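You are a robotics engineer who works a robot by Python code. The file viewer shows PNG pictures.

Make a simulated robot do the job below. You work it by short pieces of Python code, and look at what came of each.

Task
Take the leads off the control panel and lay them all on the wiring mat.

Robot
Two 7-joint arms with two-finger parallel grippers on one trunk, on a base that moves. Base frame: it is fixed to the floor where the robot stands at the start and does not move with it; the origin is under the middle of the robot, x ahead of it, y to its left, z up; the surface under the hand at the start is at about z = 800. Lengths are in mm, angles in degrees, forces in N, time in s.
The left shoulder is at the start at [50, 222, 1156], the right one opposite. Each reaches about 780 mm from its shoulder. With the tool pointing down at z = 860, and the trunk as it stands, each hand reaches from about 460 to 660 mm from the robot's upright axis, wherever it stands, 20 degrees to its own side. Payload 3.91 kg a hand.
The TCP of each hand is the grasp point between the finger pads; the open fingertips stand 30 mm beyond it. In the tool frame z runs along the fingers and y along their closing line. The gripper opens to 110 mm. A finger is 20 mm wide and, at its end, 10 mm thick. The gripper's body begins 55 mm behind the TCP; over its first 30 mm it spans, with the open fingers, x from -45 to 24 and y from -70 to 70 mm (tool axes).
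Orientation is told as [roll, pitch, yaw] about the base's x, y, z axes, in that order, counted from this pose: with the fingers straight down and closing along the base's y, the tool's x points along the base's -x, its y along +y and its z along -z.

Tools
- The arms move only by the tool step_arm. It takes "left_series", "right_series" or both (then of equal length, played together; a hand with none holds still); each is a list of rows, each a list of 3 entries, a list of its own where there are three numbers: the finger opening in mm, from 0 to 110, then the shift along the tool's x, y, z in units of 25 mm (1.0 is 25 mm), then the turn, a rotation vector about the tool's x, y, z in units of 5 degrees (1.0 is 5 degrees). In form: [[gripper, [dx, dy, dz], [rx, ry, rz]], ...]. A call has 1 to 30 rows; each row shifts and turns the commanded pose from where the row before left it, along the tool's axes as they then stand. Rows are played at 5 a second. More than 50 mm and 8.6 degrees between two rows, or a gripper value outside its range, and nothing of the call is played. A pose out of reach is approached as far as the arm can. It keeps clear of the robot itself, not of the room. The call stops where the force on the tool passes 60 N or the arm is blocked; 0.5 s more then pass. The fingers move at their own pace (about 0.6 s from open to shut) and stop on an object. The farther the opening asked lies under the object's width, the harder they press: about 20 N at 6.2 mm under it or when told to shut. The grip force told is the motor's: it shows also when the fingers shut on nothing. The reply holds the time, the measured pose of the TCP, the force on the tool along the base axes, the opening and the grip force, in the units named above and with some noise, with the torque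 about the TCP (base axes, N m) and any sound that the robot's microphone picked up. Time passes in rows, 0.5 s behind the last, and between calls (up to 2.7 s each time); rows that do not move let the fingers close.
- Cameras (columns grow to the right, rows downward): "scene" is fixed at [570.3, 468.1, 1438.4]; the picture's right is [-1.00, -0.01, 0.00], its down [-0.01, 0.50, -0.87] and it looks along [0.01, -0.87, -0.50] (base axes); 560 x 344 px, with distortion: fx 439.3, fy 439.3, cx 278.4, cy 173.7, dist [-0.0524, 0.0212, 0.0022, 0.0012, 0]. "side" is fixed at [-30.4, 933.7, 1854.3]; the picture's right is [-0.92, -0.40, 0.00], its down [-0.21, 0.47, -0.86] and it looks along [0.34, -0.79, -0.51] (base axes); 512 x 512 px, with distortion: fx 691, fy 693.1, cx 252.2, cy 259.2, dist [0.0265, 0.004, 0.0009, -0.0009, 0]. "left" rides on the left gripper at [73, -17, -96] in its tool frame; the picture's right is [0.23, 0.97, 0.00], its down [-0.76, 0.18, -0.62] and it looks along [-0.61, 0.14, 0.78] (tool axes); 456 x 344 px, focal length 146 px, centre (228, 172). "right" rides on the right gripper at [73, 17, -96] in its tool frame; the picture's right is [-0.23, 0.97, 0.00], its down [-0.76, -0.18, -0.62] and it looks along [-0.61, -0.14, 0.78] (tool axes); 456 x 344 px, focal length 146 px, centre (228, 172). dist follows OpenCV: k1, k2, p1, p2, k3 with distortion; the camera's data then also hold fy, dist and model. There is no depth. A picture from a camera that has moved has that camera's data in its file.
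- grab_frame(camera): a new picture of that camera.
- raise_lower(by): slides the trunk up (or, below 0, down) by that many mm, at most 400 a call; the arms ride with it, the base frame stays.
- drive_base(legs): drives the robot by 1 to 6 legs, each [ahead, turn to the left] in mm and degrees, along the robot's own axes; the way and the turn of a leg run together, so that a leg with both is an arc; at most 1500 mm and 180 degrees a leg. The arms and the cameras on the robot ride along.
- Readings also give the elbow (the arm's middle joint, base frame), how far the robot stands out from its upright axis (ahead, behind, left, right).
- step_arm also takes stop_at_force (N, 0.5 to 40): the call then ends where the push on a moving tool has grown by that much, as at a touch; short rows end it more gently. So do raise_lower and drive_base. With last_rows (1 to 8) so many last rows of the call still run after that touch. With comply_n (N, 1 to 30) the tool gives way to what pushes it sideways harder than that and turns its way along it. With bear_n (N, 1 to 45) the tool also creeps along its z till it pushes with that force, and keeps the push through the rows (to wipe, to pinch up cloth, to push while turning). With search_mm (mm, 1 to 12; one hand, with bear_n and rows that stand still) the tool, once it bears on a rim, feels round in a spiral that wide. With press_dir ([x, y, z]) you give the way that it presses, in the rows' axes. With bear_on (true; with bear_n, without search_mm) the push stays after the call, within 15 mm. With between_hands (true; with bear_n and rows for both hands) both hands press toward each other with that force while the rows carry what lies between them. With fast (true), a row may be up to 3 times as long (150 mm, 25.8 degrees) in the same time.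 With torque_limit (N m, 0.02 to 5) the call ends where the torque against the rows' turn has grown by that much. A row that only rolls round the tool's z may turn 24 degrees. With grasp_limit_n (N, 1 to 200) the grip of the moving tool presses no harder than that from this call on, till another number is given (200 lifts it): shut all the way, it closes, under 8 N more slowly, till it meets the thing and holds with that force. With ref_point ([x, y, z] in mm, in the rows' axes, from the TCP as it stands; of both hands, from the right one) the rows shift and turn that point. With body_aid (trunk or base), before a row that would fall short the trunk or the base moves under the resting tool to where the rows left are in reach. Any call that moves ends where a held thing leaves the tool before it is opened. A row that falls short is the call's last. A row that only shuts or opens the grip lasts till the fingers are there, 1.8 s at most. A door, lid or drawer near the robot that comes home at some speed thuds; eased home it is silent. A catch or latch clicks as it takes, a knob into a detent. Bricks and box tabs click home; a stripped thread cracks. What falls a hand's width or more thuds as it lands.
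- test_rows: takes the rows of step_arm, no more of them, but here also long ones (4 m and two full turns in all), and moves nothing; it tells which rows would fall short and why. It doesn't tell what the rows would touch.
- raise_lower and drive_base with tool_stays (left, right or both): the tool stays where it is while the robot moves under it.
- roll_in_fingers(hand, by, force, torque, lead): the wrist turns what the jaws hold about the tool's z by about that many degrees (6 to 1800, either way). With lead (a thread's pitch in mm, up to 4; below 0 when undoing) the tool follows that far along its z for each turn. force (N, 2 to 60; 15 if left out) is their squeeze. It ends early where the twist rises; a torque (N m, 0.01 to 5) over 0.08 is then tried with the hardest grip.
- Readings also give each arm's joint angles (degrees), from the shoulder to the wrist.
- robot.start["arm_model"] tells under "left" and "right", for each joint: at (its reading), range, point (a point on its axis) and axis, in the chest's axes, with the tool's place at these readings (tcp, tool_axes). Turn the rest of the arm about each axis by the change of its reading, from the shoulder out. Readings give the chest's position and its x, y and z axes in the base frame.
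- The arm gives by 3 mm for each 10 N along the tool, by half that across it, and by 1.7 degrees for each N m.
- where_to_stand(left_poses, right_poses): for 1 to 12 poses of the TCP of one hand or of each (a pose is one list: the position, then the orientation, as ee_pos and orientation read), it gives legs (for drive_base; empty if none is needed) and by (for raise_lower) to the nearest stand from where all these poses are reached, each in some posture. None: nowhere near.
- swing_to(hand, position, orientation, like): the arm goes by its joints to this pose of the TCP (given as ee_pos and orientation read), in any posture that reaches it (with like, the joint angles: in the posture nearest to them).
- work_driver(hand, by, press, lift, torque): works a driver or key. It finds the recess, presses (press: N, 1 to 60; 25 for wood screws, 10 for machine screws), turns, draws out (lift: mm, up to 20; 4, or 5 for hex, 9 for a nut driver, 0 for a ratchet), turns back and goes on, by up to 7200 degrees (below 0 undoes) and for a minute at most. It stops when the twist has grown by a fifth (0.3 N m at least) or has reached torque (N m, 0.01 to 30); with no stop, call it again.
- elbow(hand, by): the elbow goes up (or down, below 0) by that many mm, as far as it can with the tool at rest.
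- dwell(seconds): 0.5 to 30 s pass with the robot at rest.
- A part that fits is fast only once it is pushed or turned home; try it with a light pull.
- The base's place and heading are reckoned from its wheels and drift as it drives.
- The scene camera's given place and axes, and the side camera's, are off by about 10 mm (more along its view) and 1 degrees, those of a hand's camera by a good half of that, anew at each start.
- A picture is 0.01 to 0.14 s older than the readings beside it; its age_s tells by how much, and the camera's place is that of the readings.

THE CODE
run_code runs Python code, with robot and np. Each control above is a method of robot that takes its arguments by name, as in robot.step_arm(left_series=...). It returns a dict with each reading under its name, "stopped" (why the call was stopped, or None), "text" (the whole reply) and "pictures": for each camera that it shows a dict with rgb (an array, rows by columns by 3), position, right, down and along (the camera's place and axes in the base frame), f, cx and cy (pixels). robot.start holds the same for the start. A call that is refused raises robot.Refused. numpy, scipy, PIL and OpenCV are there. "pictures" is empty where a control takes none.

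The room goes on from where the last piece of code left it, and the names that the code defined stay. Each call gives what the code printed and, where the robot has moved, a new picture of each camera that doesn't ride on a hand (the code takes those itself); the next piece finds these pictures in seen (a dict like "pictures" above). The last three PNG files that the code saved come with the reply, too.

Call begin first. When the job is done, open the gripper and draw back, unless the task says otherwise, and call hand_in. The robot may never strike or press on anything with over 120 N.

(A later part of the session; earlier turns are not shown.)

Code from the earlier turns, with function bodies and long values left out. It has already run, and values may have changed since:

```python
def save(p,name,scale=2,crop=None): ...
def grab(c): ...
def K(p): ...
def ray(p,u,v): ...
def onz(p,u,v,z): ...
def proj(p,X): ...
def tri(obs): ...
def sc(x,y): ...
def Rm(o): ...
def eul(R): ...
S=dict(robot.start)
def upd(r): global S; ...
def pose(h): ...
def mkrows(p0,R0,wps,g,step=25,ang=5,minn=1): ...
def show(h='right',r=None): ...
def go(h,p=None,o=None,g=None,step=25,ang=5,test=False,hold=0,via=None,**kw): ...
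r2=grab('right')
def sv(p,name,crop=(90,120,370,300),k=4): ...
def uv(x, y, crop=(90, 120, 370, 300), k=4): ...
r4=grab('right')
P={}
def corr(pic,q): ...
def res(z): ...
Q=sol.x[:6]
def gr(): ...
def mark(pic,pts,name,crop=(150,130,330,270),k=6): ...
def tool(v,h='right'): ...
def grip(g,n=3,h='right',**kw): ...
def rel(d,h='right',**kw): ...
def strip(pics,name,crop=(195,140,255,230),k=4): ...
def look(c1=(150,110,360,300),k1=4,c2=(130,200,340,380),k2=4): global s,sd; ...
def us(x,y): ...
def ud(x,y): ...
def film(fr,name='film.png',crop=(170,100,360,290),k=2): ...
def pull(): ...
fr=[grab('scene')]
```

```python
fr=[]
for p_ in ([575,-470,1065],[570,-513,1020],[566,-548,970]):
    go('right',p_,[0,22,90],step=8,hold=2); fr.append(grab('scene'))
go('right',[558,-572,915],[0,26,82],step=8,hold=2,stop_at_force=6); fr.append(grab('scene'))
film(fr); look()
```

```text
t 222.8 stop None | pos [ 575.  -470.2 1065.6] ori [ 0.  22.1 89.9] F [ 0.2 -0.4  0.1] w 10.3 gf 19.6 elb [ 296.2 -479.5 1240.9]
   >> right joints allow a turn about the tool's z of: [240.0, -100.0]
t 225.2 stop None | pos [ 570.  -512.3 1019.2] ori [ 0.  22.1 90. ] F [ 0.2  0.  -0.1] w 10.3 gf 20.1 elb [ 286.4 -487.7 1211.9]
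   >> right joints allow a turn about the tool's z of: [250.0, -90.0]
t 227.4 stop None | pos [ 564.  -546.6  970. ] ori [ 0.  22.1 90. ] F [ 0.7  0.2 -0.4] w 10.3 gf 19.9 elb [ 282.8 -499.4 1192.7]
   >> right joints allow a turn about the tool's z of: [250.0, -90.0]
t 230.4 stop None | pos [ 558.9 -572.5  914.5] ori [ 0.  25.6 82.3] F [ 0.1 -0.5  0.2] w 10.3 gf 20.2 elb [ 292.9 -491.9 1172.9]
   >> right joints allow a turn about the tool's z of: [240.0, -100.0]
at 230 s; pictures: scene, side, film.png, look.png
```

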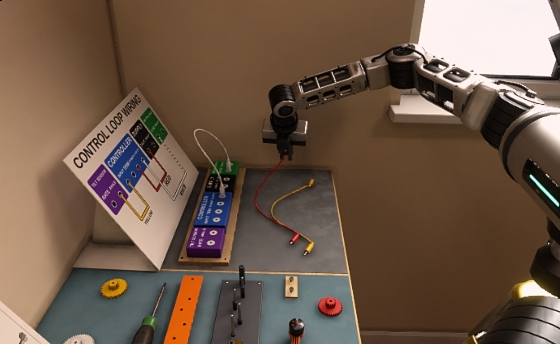

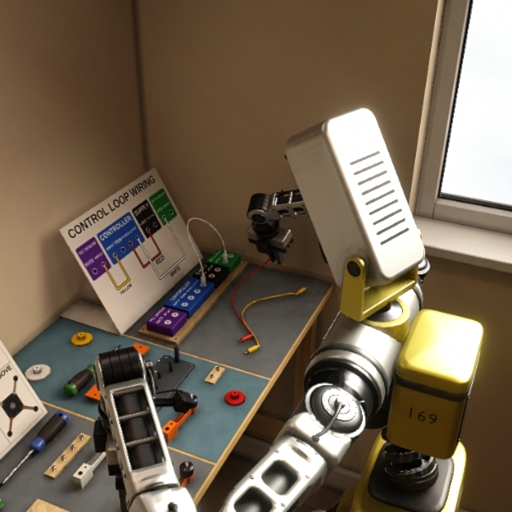

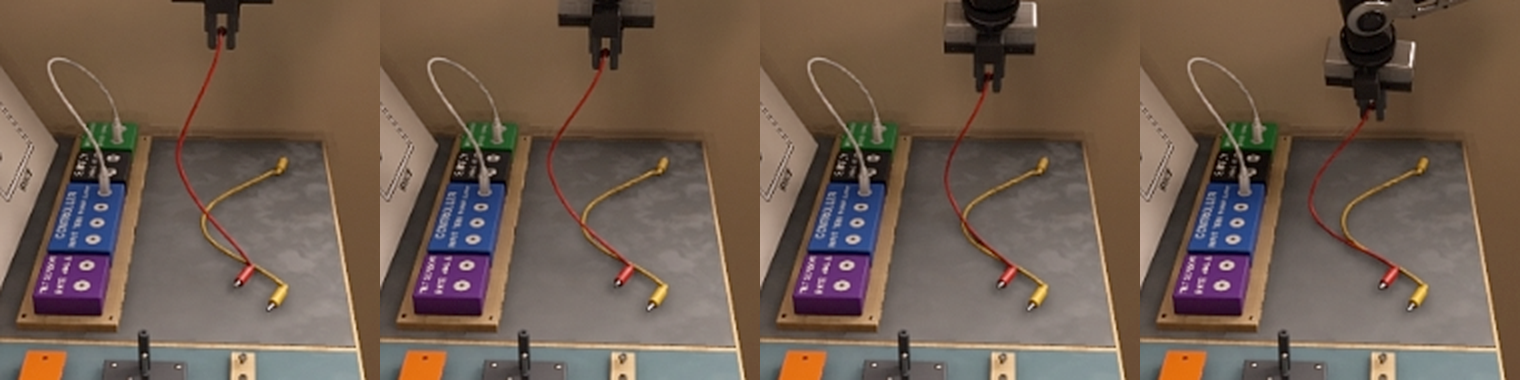

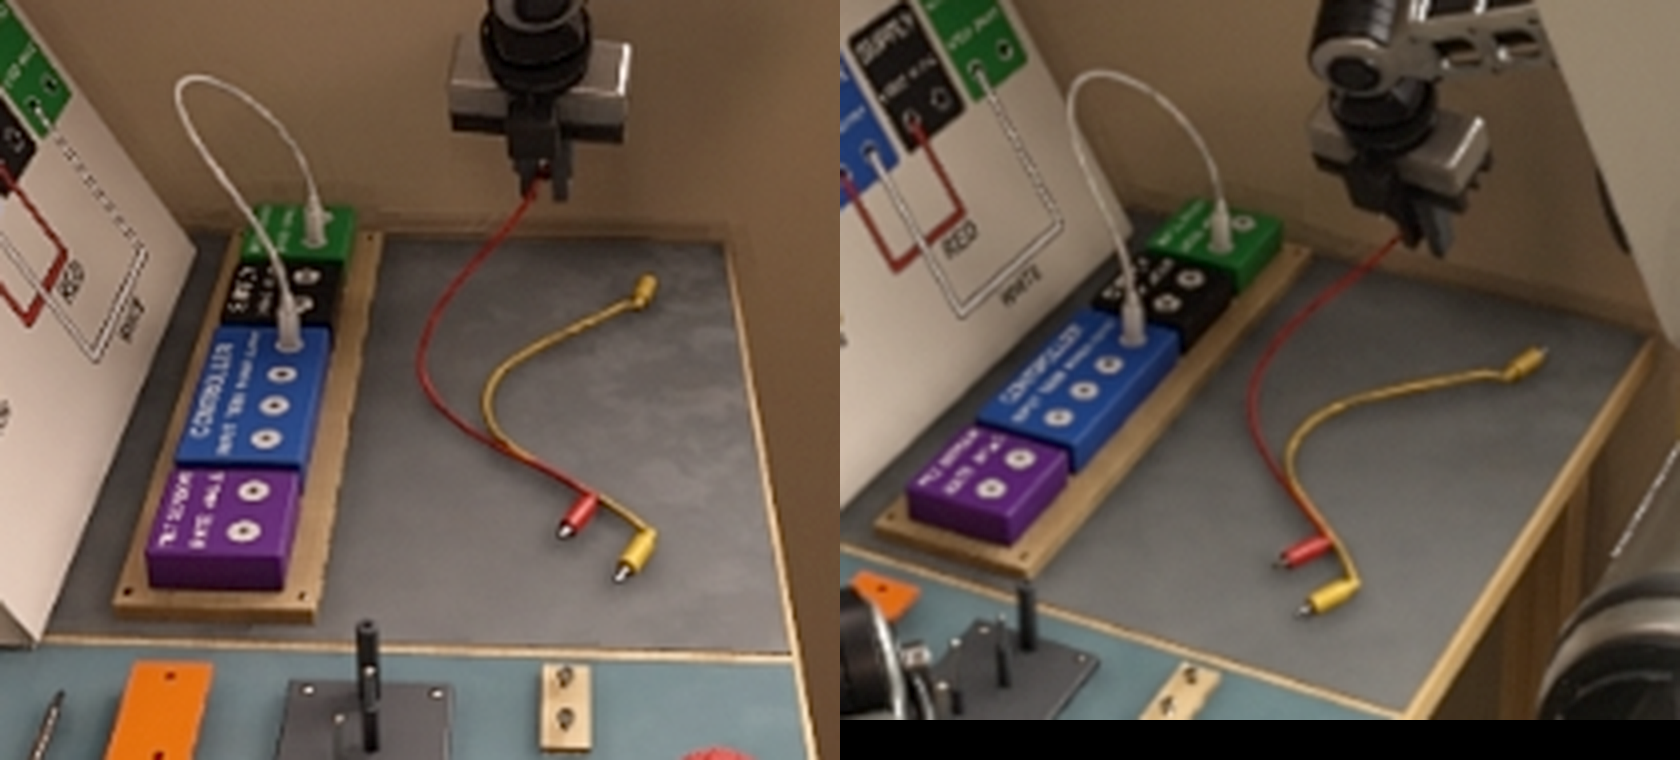

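```python
fr=[]
for p_,o_ in (([545,-587,870],[0,30,74]),([536,-592,845],[0,32,72])):
    go('right',p_,o_,step=8,hold=2,stop_at_force=6); fr.append(grab('scene'))
go('right',[533,-594,834],[0,32,72],step=3,stop_at_force=3); fr.append(grab('scene'))
grip(34,5)
rel([8,20,70],step=8)
fr.append(grab('scene')); film(fr); look()
```

```text
t 233.0 stop None | pos [ 545.9 -587.   870.1] ori [-0.3 30.2 73.9] F [ 0.9  0.1 -0.4] w 10.3 gf 20.5 elb [ 311.3 -482.8 1161.2]
   >> right joints allow a turn about the tool's z of: [230.0, -110.0]
t 234.8 stop None | pos [ 534.6 -592.2  845.1] ori [ 0.3 32.2 72. ] F [0.1 0.4 0.3] w 10.3 gf 20.0 elb [ 310.6 -482.5 1140.4]
   >> right joints allow a turn about the tool's z of: [230.0, -110.0]
t 236.1 stop None | pos [ 532.9 -593.3  836.1] ori [-0.2 32.1 71.7] F [-0.5 -0.4 -0.1] w 10.3 gf 20.0 elb [ 311.9 -479.9 1139. ]
   >> right joints allow a turn about the tool's z of: [230.0, -110.0]
t 237.4 stop None | pos [ 532.9 -593.3  836.1] ori [-0.2 32.1 71.7] F [-0.6 -0.3  1. ] w 34.5 gf 0.1 elb [ 312.4 -482.6 1140.2]
   >> right joints allow a turn about the tool's z of: [230.0, -110.0]
t 239.8 stop None | pos [ 540.8 -574.8  904.1] ori [-0.2 32.1 71.7] F [-0.1 -0.4 -0.3] w 34.5 gf 0.0 elb [ 297.3 -487.8 1158.1]
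   >> right joints allow a turn about the tool's z of: [230.0, -110.0]
at 240 s; pictures: scene, side, film.png, look.png
```

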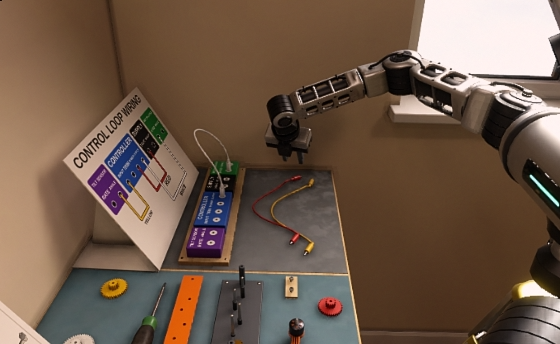

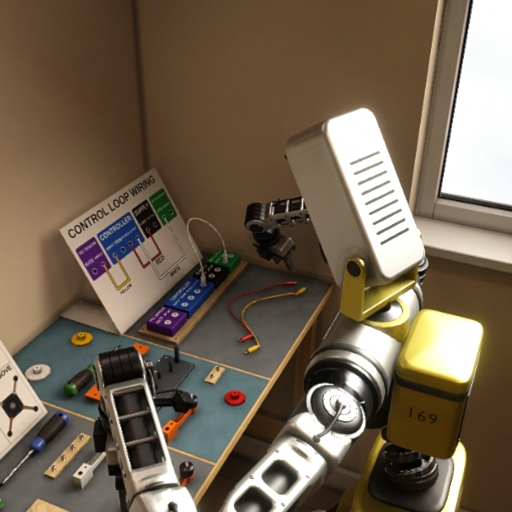

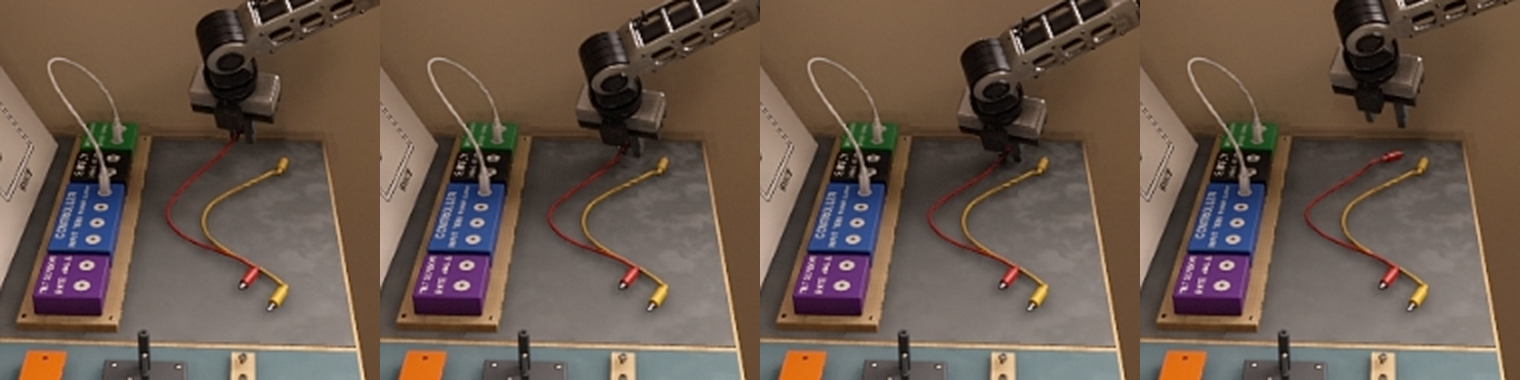

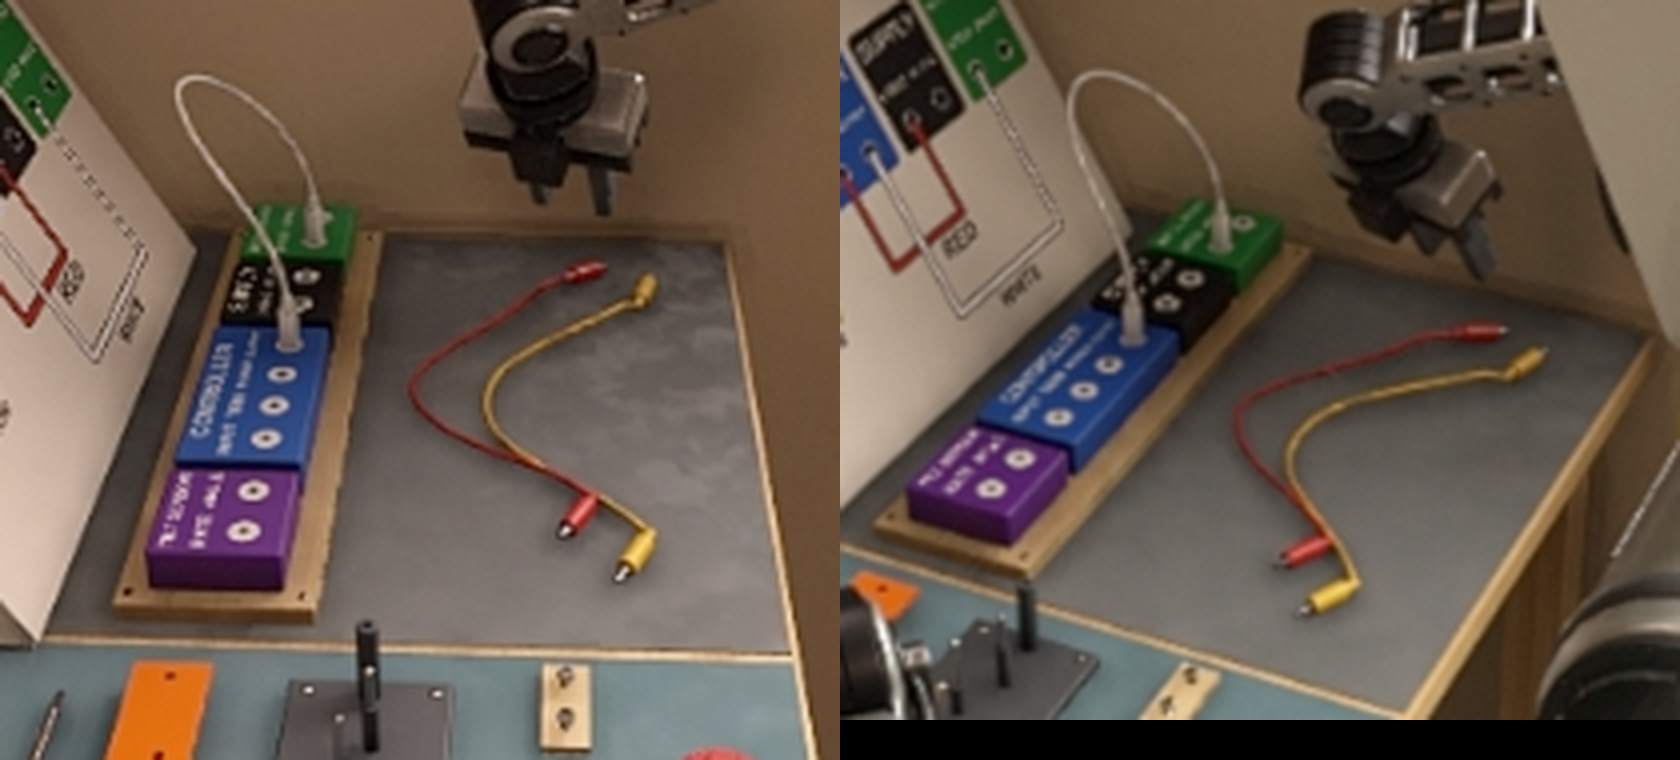

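```python
go('right',[650,-458,912],[0,-45,0],g=24,via=[([545,-490,960],[0,15,55]),([595,-455,960],[0,-20,15])],step=15)
print(S['right_joint angles'])
upd(robot.elbow(hand='right',by=-90)); show(); print(S['right_joint angles'])
go('right',[690,-458,876],[0,-45,0],step=10,hold=2)
a=gr(); mark(a,[P['w1'],P['w1']+[0,0,26],tool([0,0,20])],'a.png')
```

```text
t 245.2 stop None | pos [ 649.7 -457.1  913.1] ori [  0.5 -45.   -0.2] F [-0.2  0.3  1. ] w 24.1 gf 0.0 elb [ 248.1 -509.  1148. ]
   >> right joints allow a turn about the tool's z of: [140.0, -210.0]
[87.1, 77.1, -107.4, 91.8, 66.2, -27.6, 30.9]
t 247.4 stop None | pos [ 649.3 -457.2  912.6] ori [  0.5 -44.8  -0.1] F [0.3 0.9 0.3] w 24.1 gf 0.0 elb [ 231.  -497.6 1058.9]
[25.3, 69.2, -28.6, 92.0, 60.3, -45.2, 16.1]
t 249.0 stop None | pos [ 694.1 -458.9  874.9] ori [ -0.2 -44.9  -0.2] F [-0.1  0.7 -0.2] w 24.1 gf 0.1 elb [ 270.6 -470.9 1022.1]
   >> right joints allow a turn about the tool's z of: [290.0, -190.0]
at 249 s; pictures: scene, side, a.png
```

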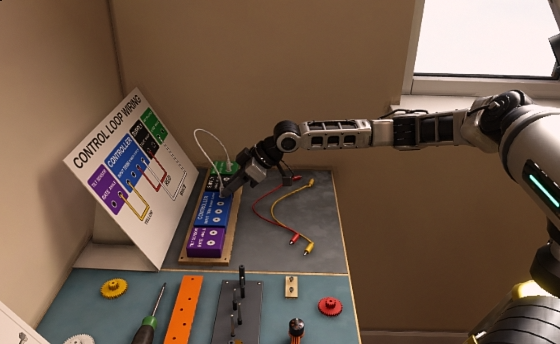

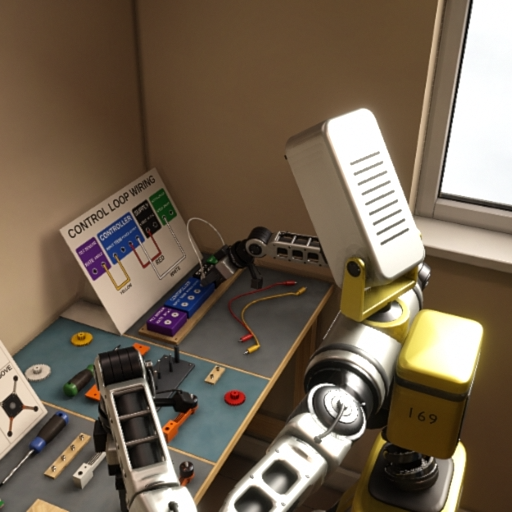

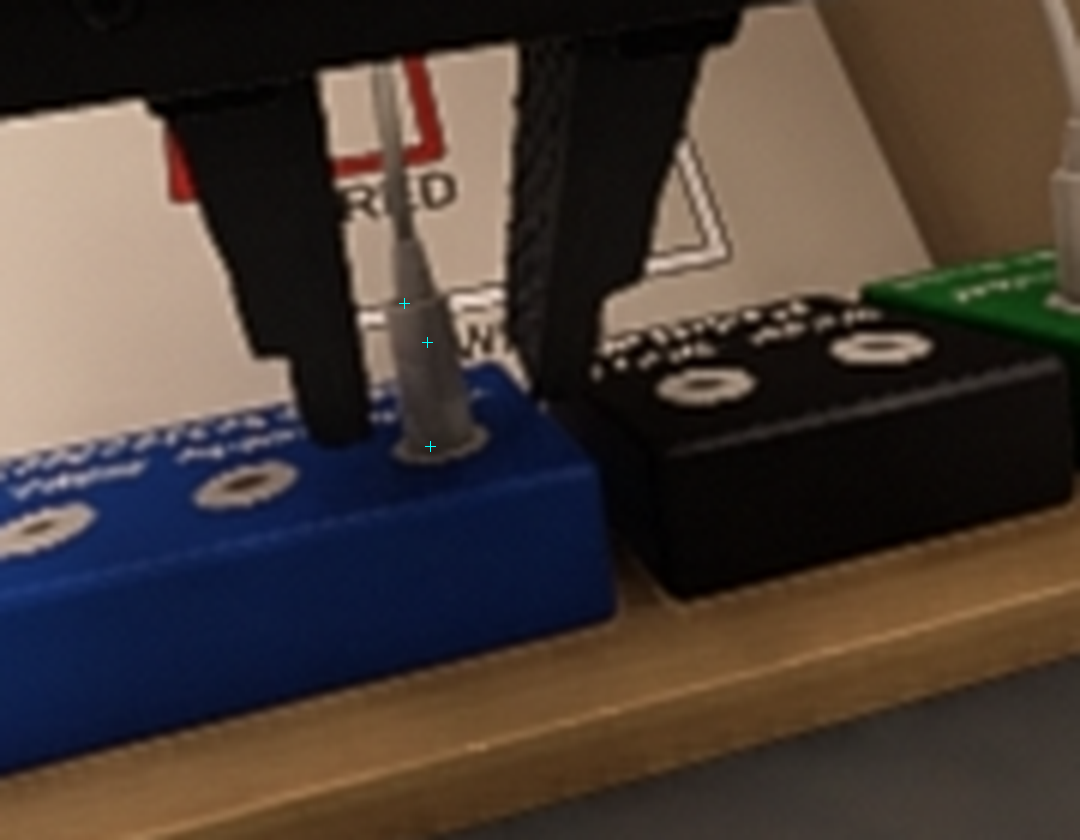

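```python
go('right',[713,-458.5,871],[0,-45,0],step=4,hold=2,stop_at_force=4)
a=gr(); mark(a,[P['w1'],P['w1']+[0,0,26],tool([0,0,20])],'a.png')
```

```text
t 250.6 stop None | pos [ 710.4 -458.4  872. ] ori [ -0.1 -45.4   0.3] F [-0.8  0.5  0.7] w 24.1 gf 0.1 elb [ 288.5 -455.8 1019.4]
   >> right joints allow a turn about the tool's z of: [280.0, -190.0]
at 251 s; pictures: scene, side, a.png
```

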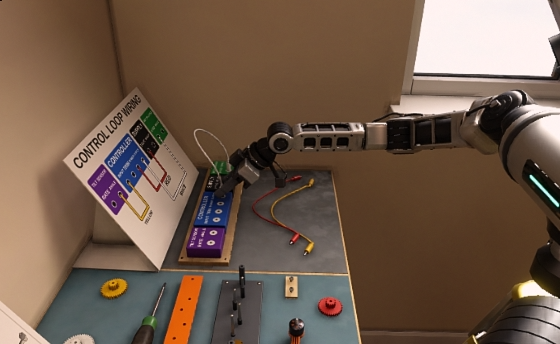

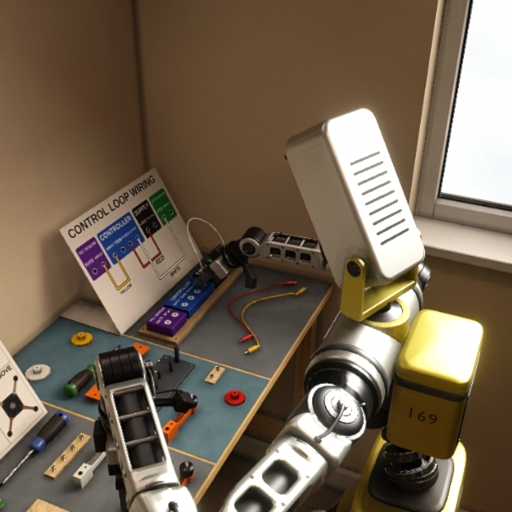

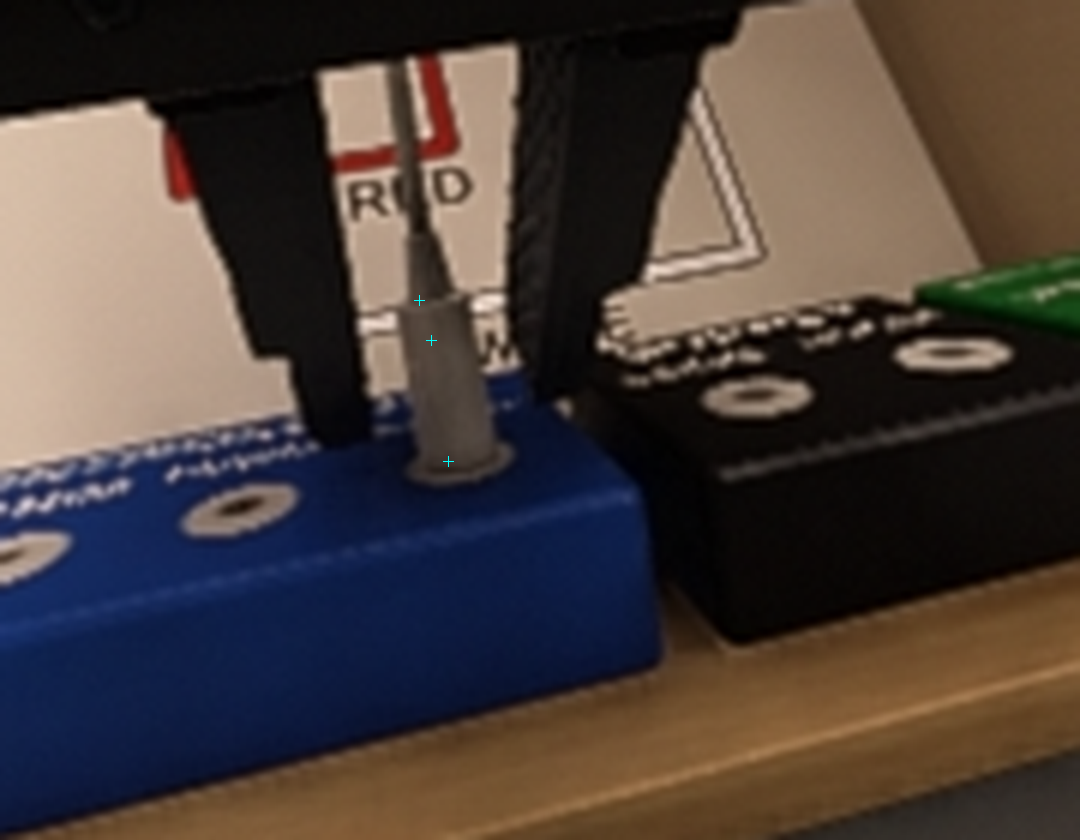

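```python
rel([3,0,-1.2],step=2,hold=2,stop_at_force=5)
pull()
```

```text
t 251.6 stop None | pos [ 713.6 -457.4  870.5] ori [  0.  -45.3   0.2] F [ 0.6 -0.7  0.6] w 24.1 gf 0.0 elb [ 289.3 -455.  1017.9]
   >> right joints allow a turn about the tool's z of: [280.0, -190.0]
t 253.0 stop None | pos [ 713.6 -456.9  870.6] ori [  0.2 -45.4   0.1] F [0.5 1.6 2.1] w 10.5 gf 20.1 elb [ 289.3 -455.  1017.9]
   >> right joints allow a turn about the tool's z of: [280.0, -190.0]
t 254.0 stop None | pos [ 713.8 -458.6  871.1] ori [  0.1 -45.    0.1] F [ 0.7  0.7 -4.1] w 10.4 gf 20.1 elb [ 289.1 -456.7 1016. ]
   >> right joints allow a turn about the tool's z of: [280.0, -180.0]
t 255.2 stop None | pos [ 713.8 -457.3  874.5] ori [  0.1 -44.8   0.1] F [-2.2  1.  -8.8] w 10.4 gf 19.8 elb [ 289.  -455.  1020.2]
   >> right joints allow a turn about the tool's z of: [280.0, -190.0]
t 256.4 stop None | pos [ 713.4 -458.5  881.8] ori [  0.1 -45.4   0.1] F [0.  0.3 0.8] w 10.4 gf 19.8 elb [ 289.8 -457.5 1021.6]
   >> right joints allow a turn about the tool's z of: [280.0, -180.0]
   >> heard: pop
t 257.5 stop None | pos [ 713.6 -458.4  882. ] ori [  0.  -45.1   0.2] F [ 0.9  0.6 -1. ] w 10.4 gf 20.3 elb [ 289.2 -457.3 1021.1]
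   >> right joints allow a turn about the tool's z of: [280.0, -190.0]
at 258 s; pictures: scene, side, a.png
```

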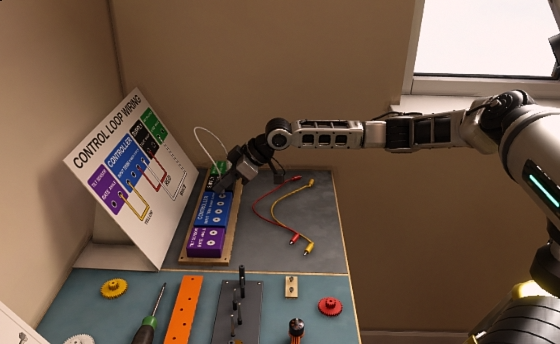

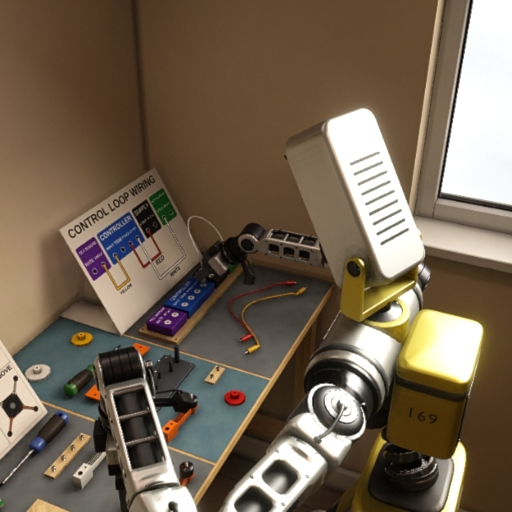

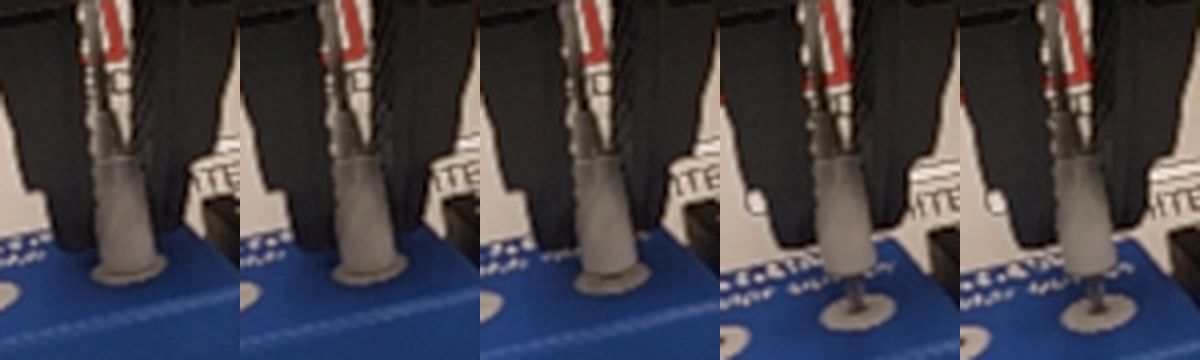

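```python
rel([0,0,24],step=5,stop_at_force=10)
go('right',[668,-415,905],[0,-40,0],step=10,stop_at_force=6)
go('right',[651,-385,862],[0,-18,5],step=10,stop_at_force=6)
rel([0,0,-18],step=2,stop_at_force=2.5)
look()
```

```text
t 259.0 stop None | pos [ 714.3 -459.1  907.1] ori [  0.  -45.1   0.2] F [ 0.  -0.3 -0.8] w 10.3 gf 20.3 elb [ 292.9 -462.4 1028.6]
   >> right joints allow a turn about the tool's z of: [280.0, -180.0]
t 262.0 stop None | pos [ 668.1 -414.   905.4] ori [ -0.3 -40.1  -0.1] F [ 0.2 -0.1  0.6] w 10.4 gf 19.8 elb [ 265.6 -481.  1034.1]
   >> right joints allow a turn about the tool's z of: [290.0, -200.0]
t 264.6 stop None | pos [ 649.6 -385.5  862.2] ori [  0.2 -18.    5.2] F [-0.3  0.5 -0.3] w 10.4 gf 20.1 elb [ 310.9 -450.7 1024.2]
   >> right joints allow a turn about the tool's z of: [240.0, -180.0]
t 266.9 stop None | pos [ 650.  -386.1  844.2] ori [  0.2 -18.2   5.2] F [ 0.4 -0.5 -0.2] w 10.4 gf 20.2 elb [ 309.6 -448.7 1020.1]
   >> right joints allow a turn about the tool's z of: [240.0, -180.0]
at 267 s; pictures: scene, side, look.png
```

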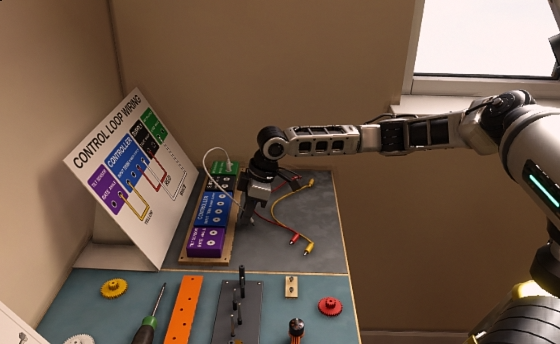

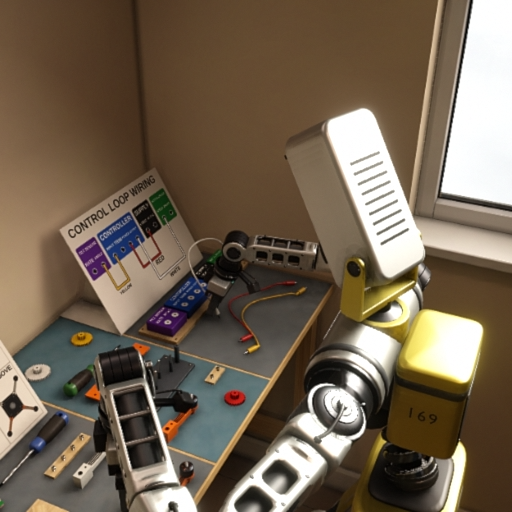

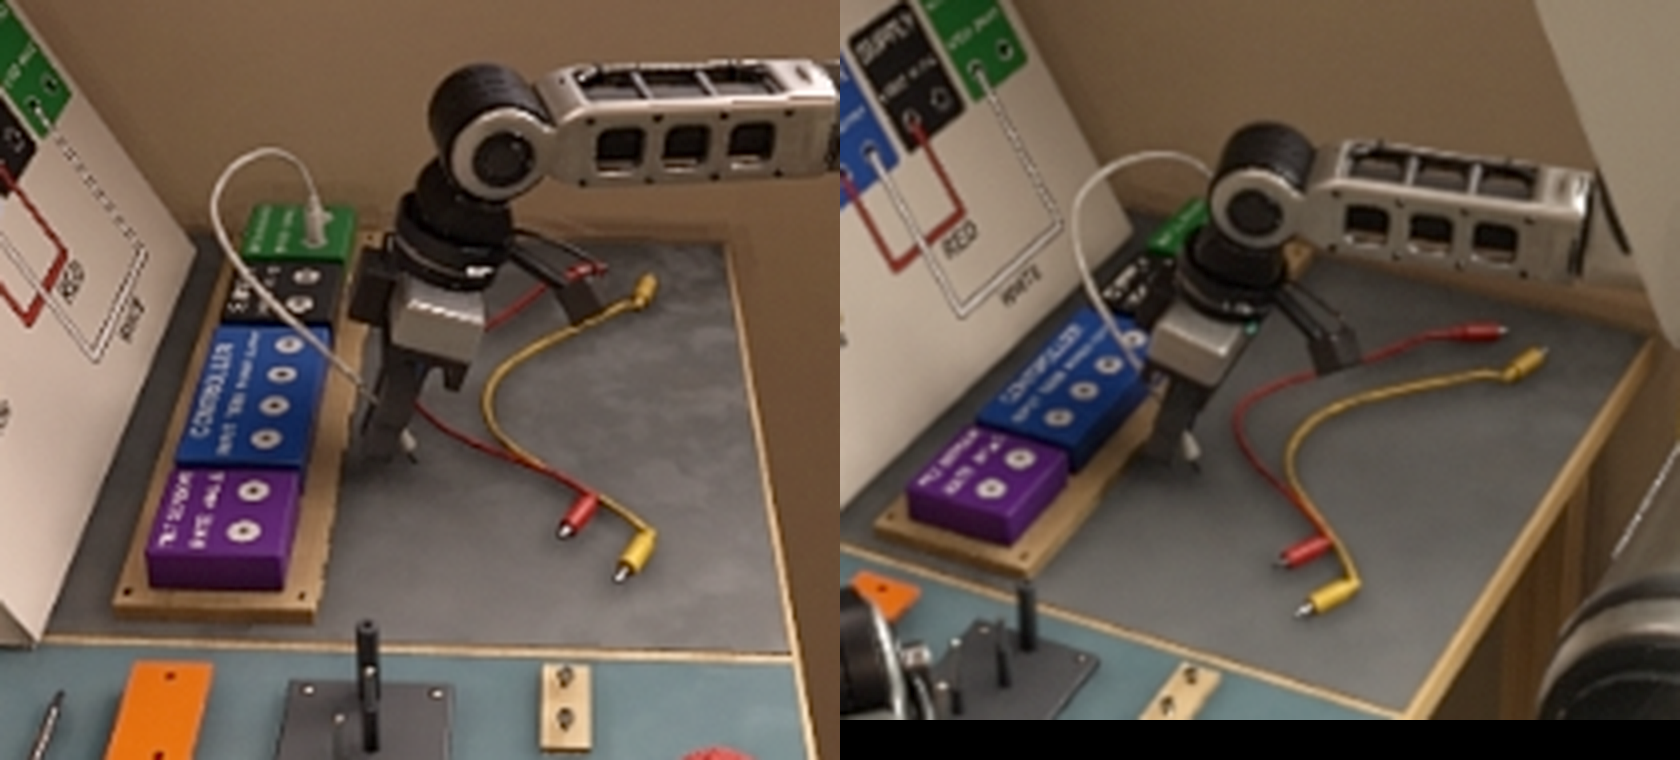

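```python
grip(36,4)
go('right',[620,-390,910],[0,-25,0],step=12)
look()
go('right',[714,-587,871],[0,-45,-25],via=[([655,-555,912],[0,-45,-25]),([691,-576,877],[0,-45,-25])],test=True)
go('right',[655,-555,912],[0,-45,-25],g=24,step=15,stop_at_force=8)
go('right',[691,-576,877],[0,-45,-25],step=8,hold=2,stop_at_force=5)
a=gr(); mark(a,[P['w2'],P['w2']+[0,0,26],tool([0,0,20])],'a.png')
```

```text
t 268.1 stop None | pos [ 650.  -386.1  844.1] ori [  0.2 -18.2   5.2] F [-0.1  0.3  0. ] w 35.8 gf 0.1 elb [ 309.6 -448.7 1020.1]
   >> right joints allow a turn about the tool's z of: [240.0, -180.0]
t 270.0 stop None | pos [ 621.1 -388.4  909.8] ori [ -0.2 -24.8  -0.2] F [0.  0.1 0.2] w 35.8 gf 0.0 elb [ 267.5 -478.8 1042.8]
   >> right joints allow a turn about the tool's z of: [240.0, -200.0]
every row is in reach
t 277.2 stop None | pos [ 656.9 -557.5  909.1] ori [  0.3 -44.8 -25. ] F [ 0.3  0.8 -1. ] w 24.1 gf 0.0 elb [ 246.2 -489.3 1046. ]
   >> right joints allow a turn about the tool's z of: [280.0, -220.0]
t 279.8 stop None | pos [ 691.5 -573.6  878. ] ori [  0.3 -44.6 -24.9] F [-0.7  0.1 -1.5] w 24.1 gf 0.0 elb [ 286.7 -463.4 1023.7]
   >> right joints allow a turn about the tool's z of: [270.0, -210.0]
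at 280 s; pictures: scene, side, look.png, a.png
```

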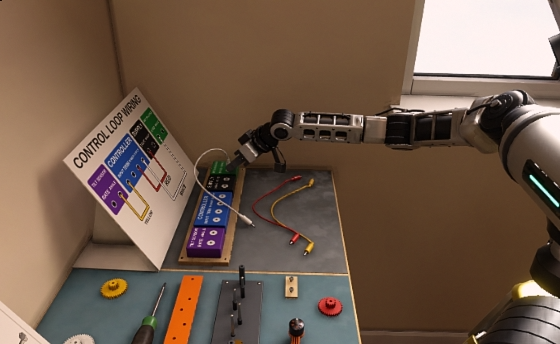

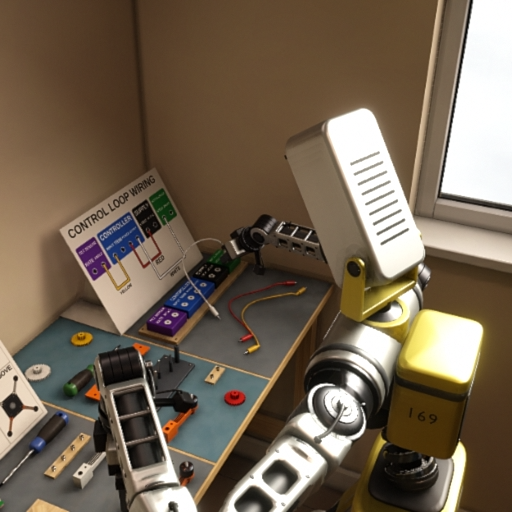

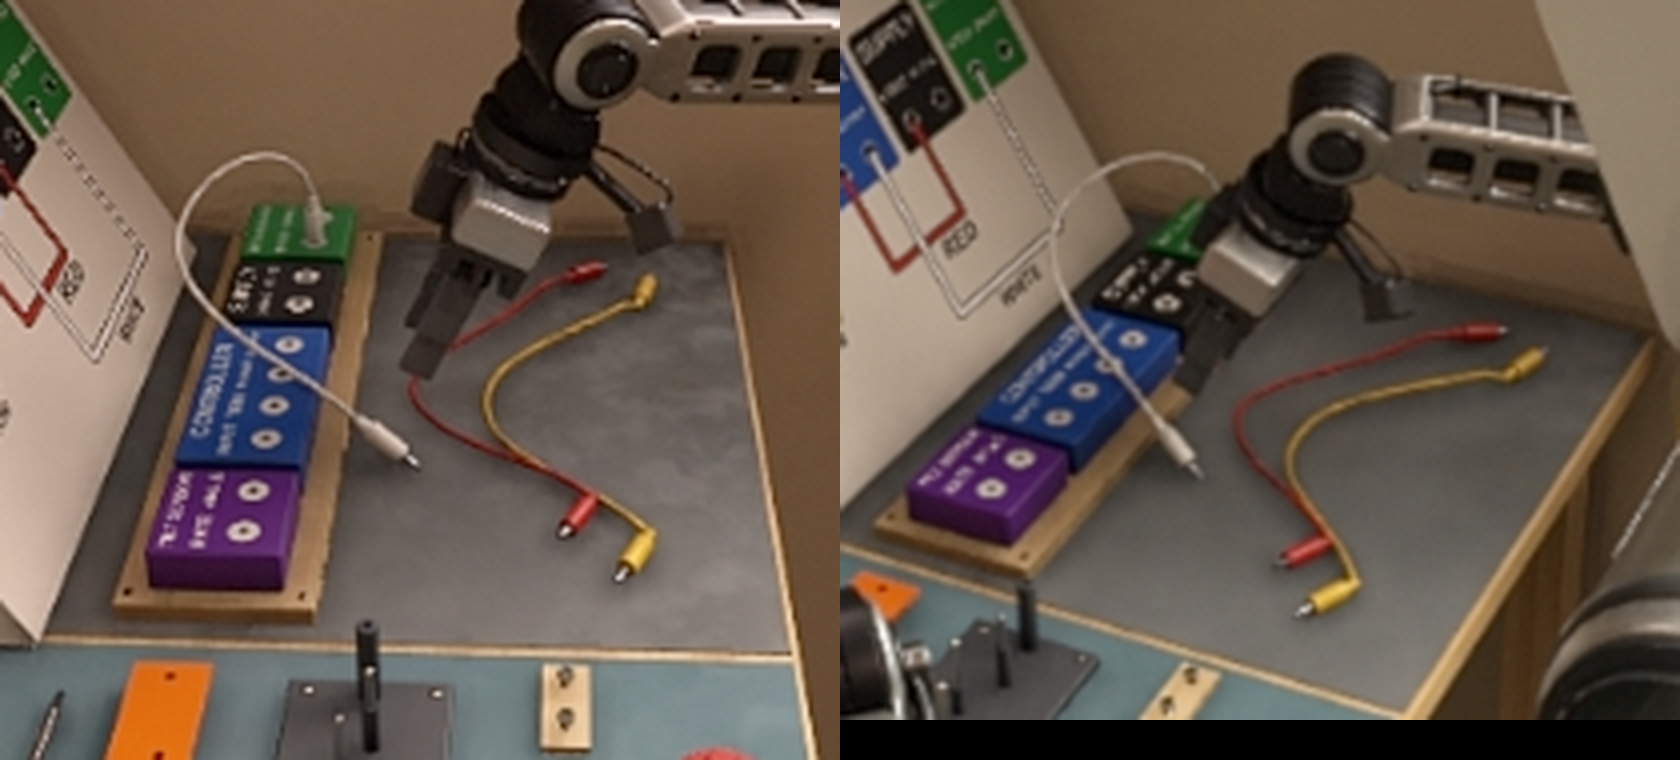

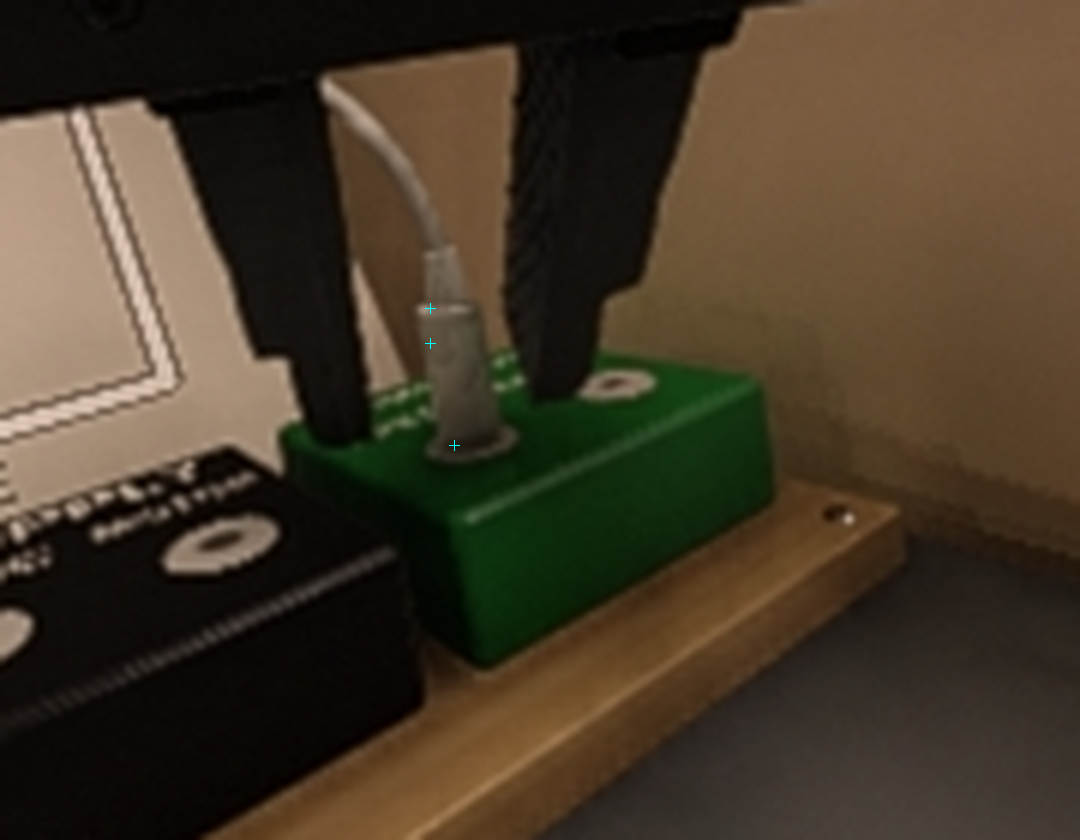

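```python
print(tri([(a,*uv(472,441,(150,130),6)),(corr(r4,Q),*uv(818,341)),(corr(r2,Q),*uv(846,400))]))
go('right',[713,-588.8,871],[0,-45,-25],step=4,hold=2,stop_at_force=4)
a=gr(); mark(a,[P['w2'],P['w2']+[0,0,26],tool([0,0,20])],'a.png')
```

```text
(array([ 723.1, -592.7,  838.3]), [2.1, 1.3, 0.8])
t 281.9 stop None | pos [ 710.4 -589.1  872. ] ori [ -0.1 -45.4 -25.2] F [ 0.   0.1 -1. ] w 24.1 gf 0.0 elb [ 316.2 -445.7 1025.6]
   >> right joints allow a turn about the tool's z of: [250.0, -200.0]
at 282 s; pictures: scene, side, a.png
```

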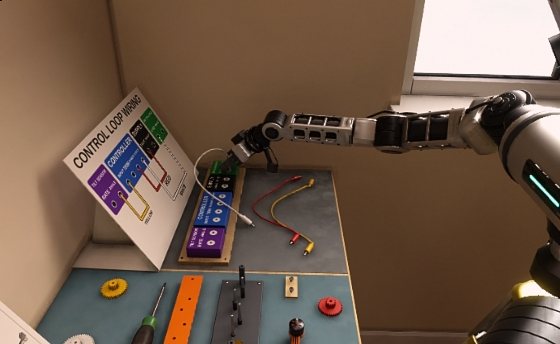

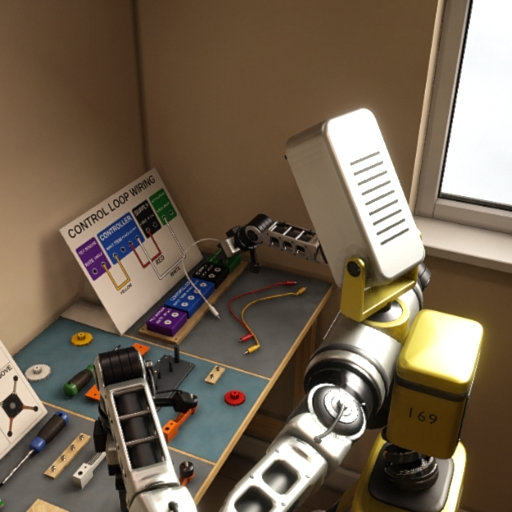

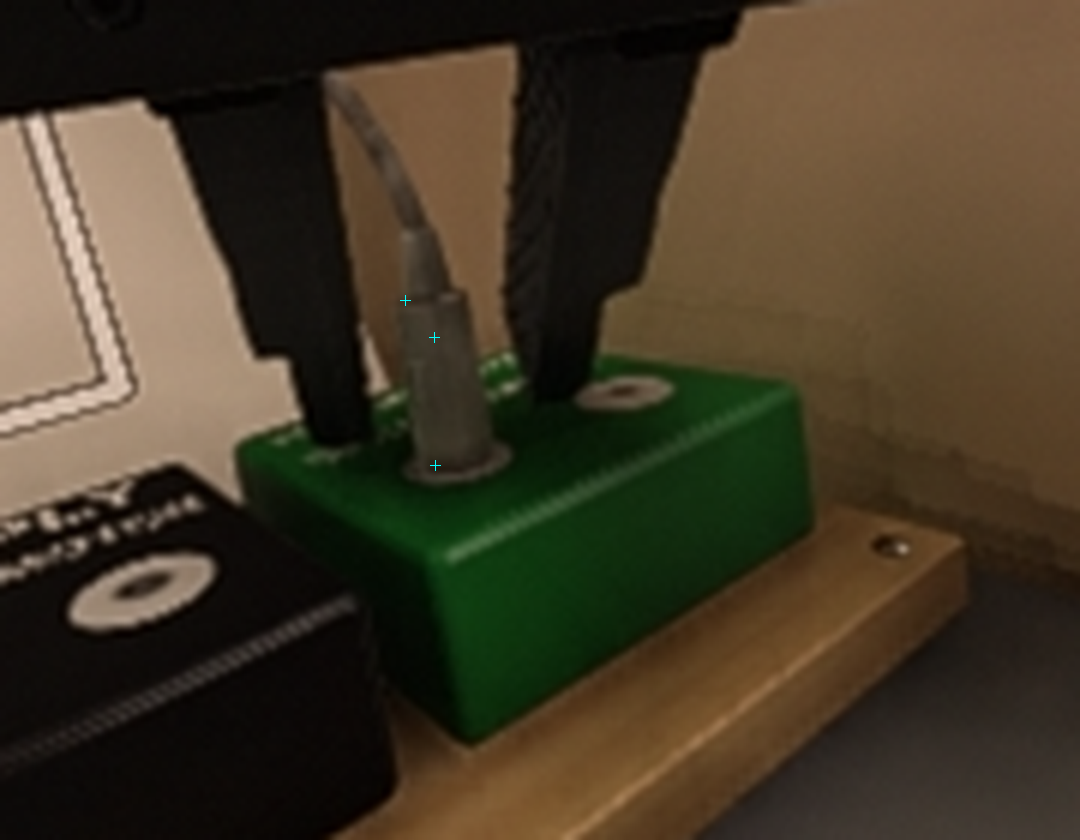

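```python
rel([2.7,-1.3,-1.0],step=2,hold=2,stop_at_force=5)
pull()
```

```text
t 282.9 stop None | pos [ 714.4 -589.8  871.8] ori [ -0.1 -45.4 -25.3] F [-0.1  0.2 -0.5] w 24.1 gf 0.0 elb [ 317.1 -442.4 1024.1]
   >> right joints allow a turn about the tool's z of: [240.0, -200.0]
t 284.3 stop None | pos [ 714.5 -589.6  871.8] ori [  0.  -45.4 -25.3] F [ 0.8  1.3 -0.1] w 10.8 gf 19.8 elb [ 317.1 -442.4 1024.1]
   >> right joints allow a turn about the tool's z of: [240.0, -200.0]
t 285.3 stop None | pos [ 714.6 -589.7  871.8] ori [  0.  -45.1 -25.2] F [ 0.8  1.9 -4.4] w 10.8 gf 19.8 elb [ 317.6 -446.  1026.9]
   >> right joints allow a turn about the tool's z of: [240.0, -200.0]
t 286.3 stop None | pos [ 714.5 -589.7  871.8] ori [  0.1 -45.1 -25.2] F [ 3.4  0.9 -7.6] w 10.8 gf 20.7 elb [ 316.5 -444.2 1027.6]
   >> right joints allow a turn about the tool's z of: [240.0, -200.0]
t 287.3 stop None | pos [ 714.  -590.5  873.6] ori [  0.1 -45.1 -25.2] F [ 4.7  1.1 -8.4] w 10.8 gf 19.9 elb [ 316.5 -444.2 1027.6]
   >> right joints allow a turn about the tool's z of: [240.0, -200.0]
t 288.4 stop None | pos [ 713.5 -590.5  883.7] ori [ -0.2 -45.4 -25.2] F [0.5 0.4 0.6] w 10.8 gf 19.7 elb [ 316.8 -448.1 1032.8]
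   >> right joints allow a turn about the tool's z of: [240.0, -200.0]
   >> heard: pop
at 289 s; pictures: scene, side, a.png
```

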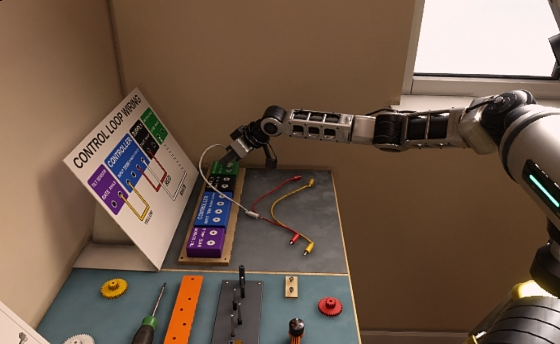

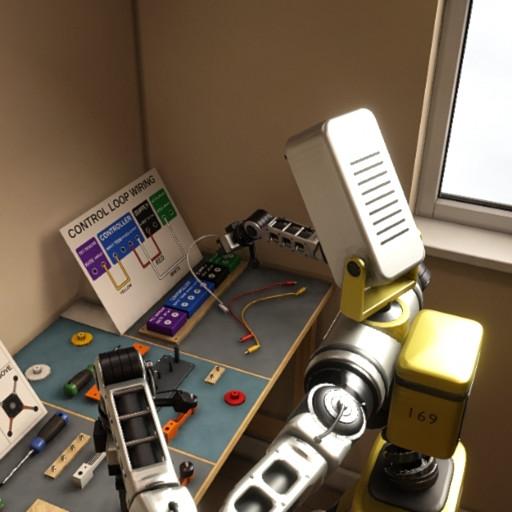

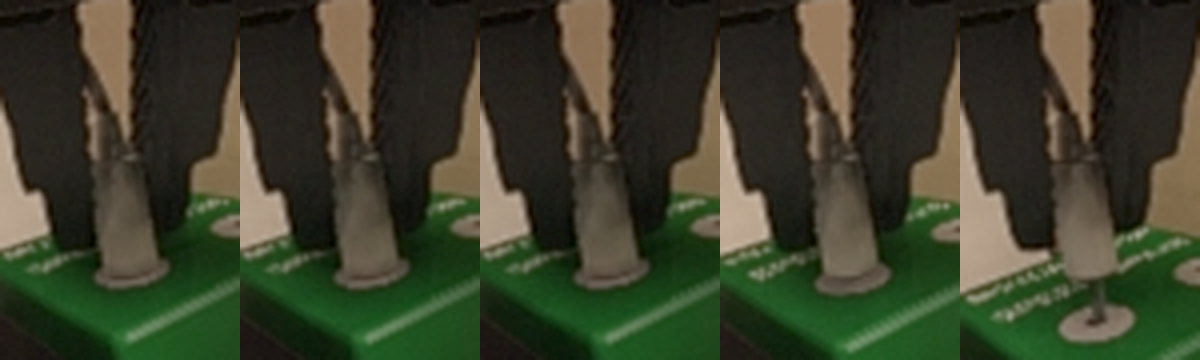

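```python
rel([0,0,24],step=5,stop_at_force=10)
go('right',[665,-520,985],[0,-35,-5],step=10,ang=3,stop_at_force=6)
fr=[grab('scene')]
go('right',[645,-470,1075],[0,-10,40],step=10,ang=3); fr.append(grab('scene'))
go('right',[635,-440,1185],[0,12,88],step=8,ang=3,hold=5); fr.append(grab('scene'))
film(fr); look()
```

```text
t 290.5 stop None | pos [ 712.2 -590.   907.4] ori [ -0.1 -45.4 -25.1] F [-0.1 -0.1 -0.5] w 10.8 gf 19.5 elb [ 310.8 -453.  1035.5]
   >> right joints allow a turn about the tool's z of: [240.0, -200.0]
t 295.4 stop None | pos [ 666.  -519.7  985.2] ori [ -0.4 -34.8  -4.8] F [-0.4  0.3  0. ] w 10.8 gf 20.0 elb [ 277.9 -489.  1072.6]
   >> right joints allow a turn about the tool's z of: [250.0, -180.0]
t 299.6 stop None | pos [ 645.5 -471.6 1075.5] ori [  0.3 -10.2  39.7] F [ 0.6 -1.  -0.2] w 10.8 gf 19.7 elb [ 364.8 -444.7 1136.9]
   >> right joints allow a turn about the tool's z of: [210.0, -130.0]
t 304.3 stop None | pos [ 634.5 -439.5 1184.4] ori [-0.3 12.2 88.2] F [ 0.2  0.5 -0.7] w 10.8 gf 19.9 elb [ 373.3 -414.1 1245.6]
   >> right joints allow a turn about the tool's z of: [250.0, -80.0]
at 305 s; pictures: scene, side, film.png, look.png
```

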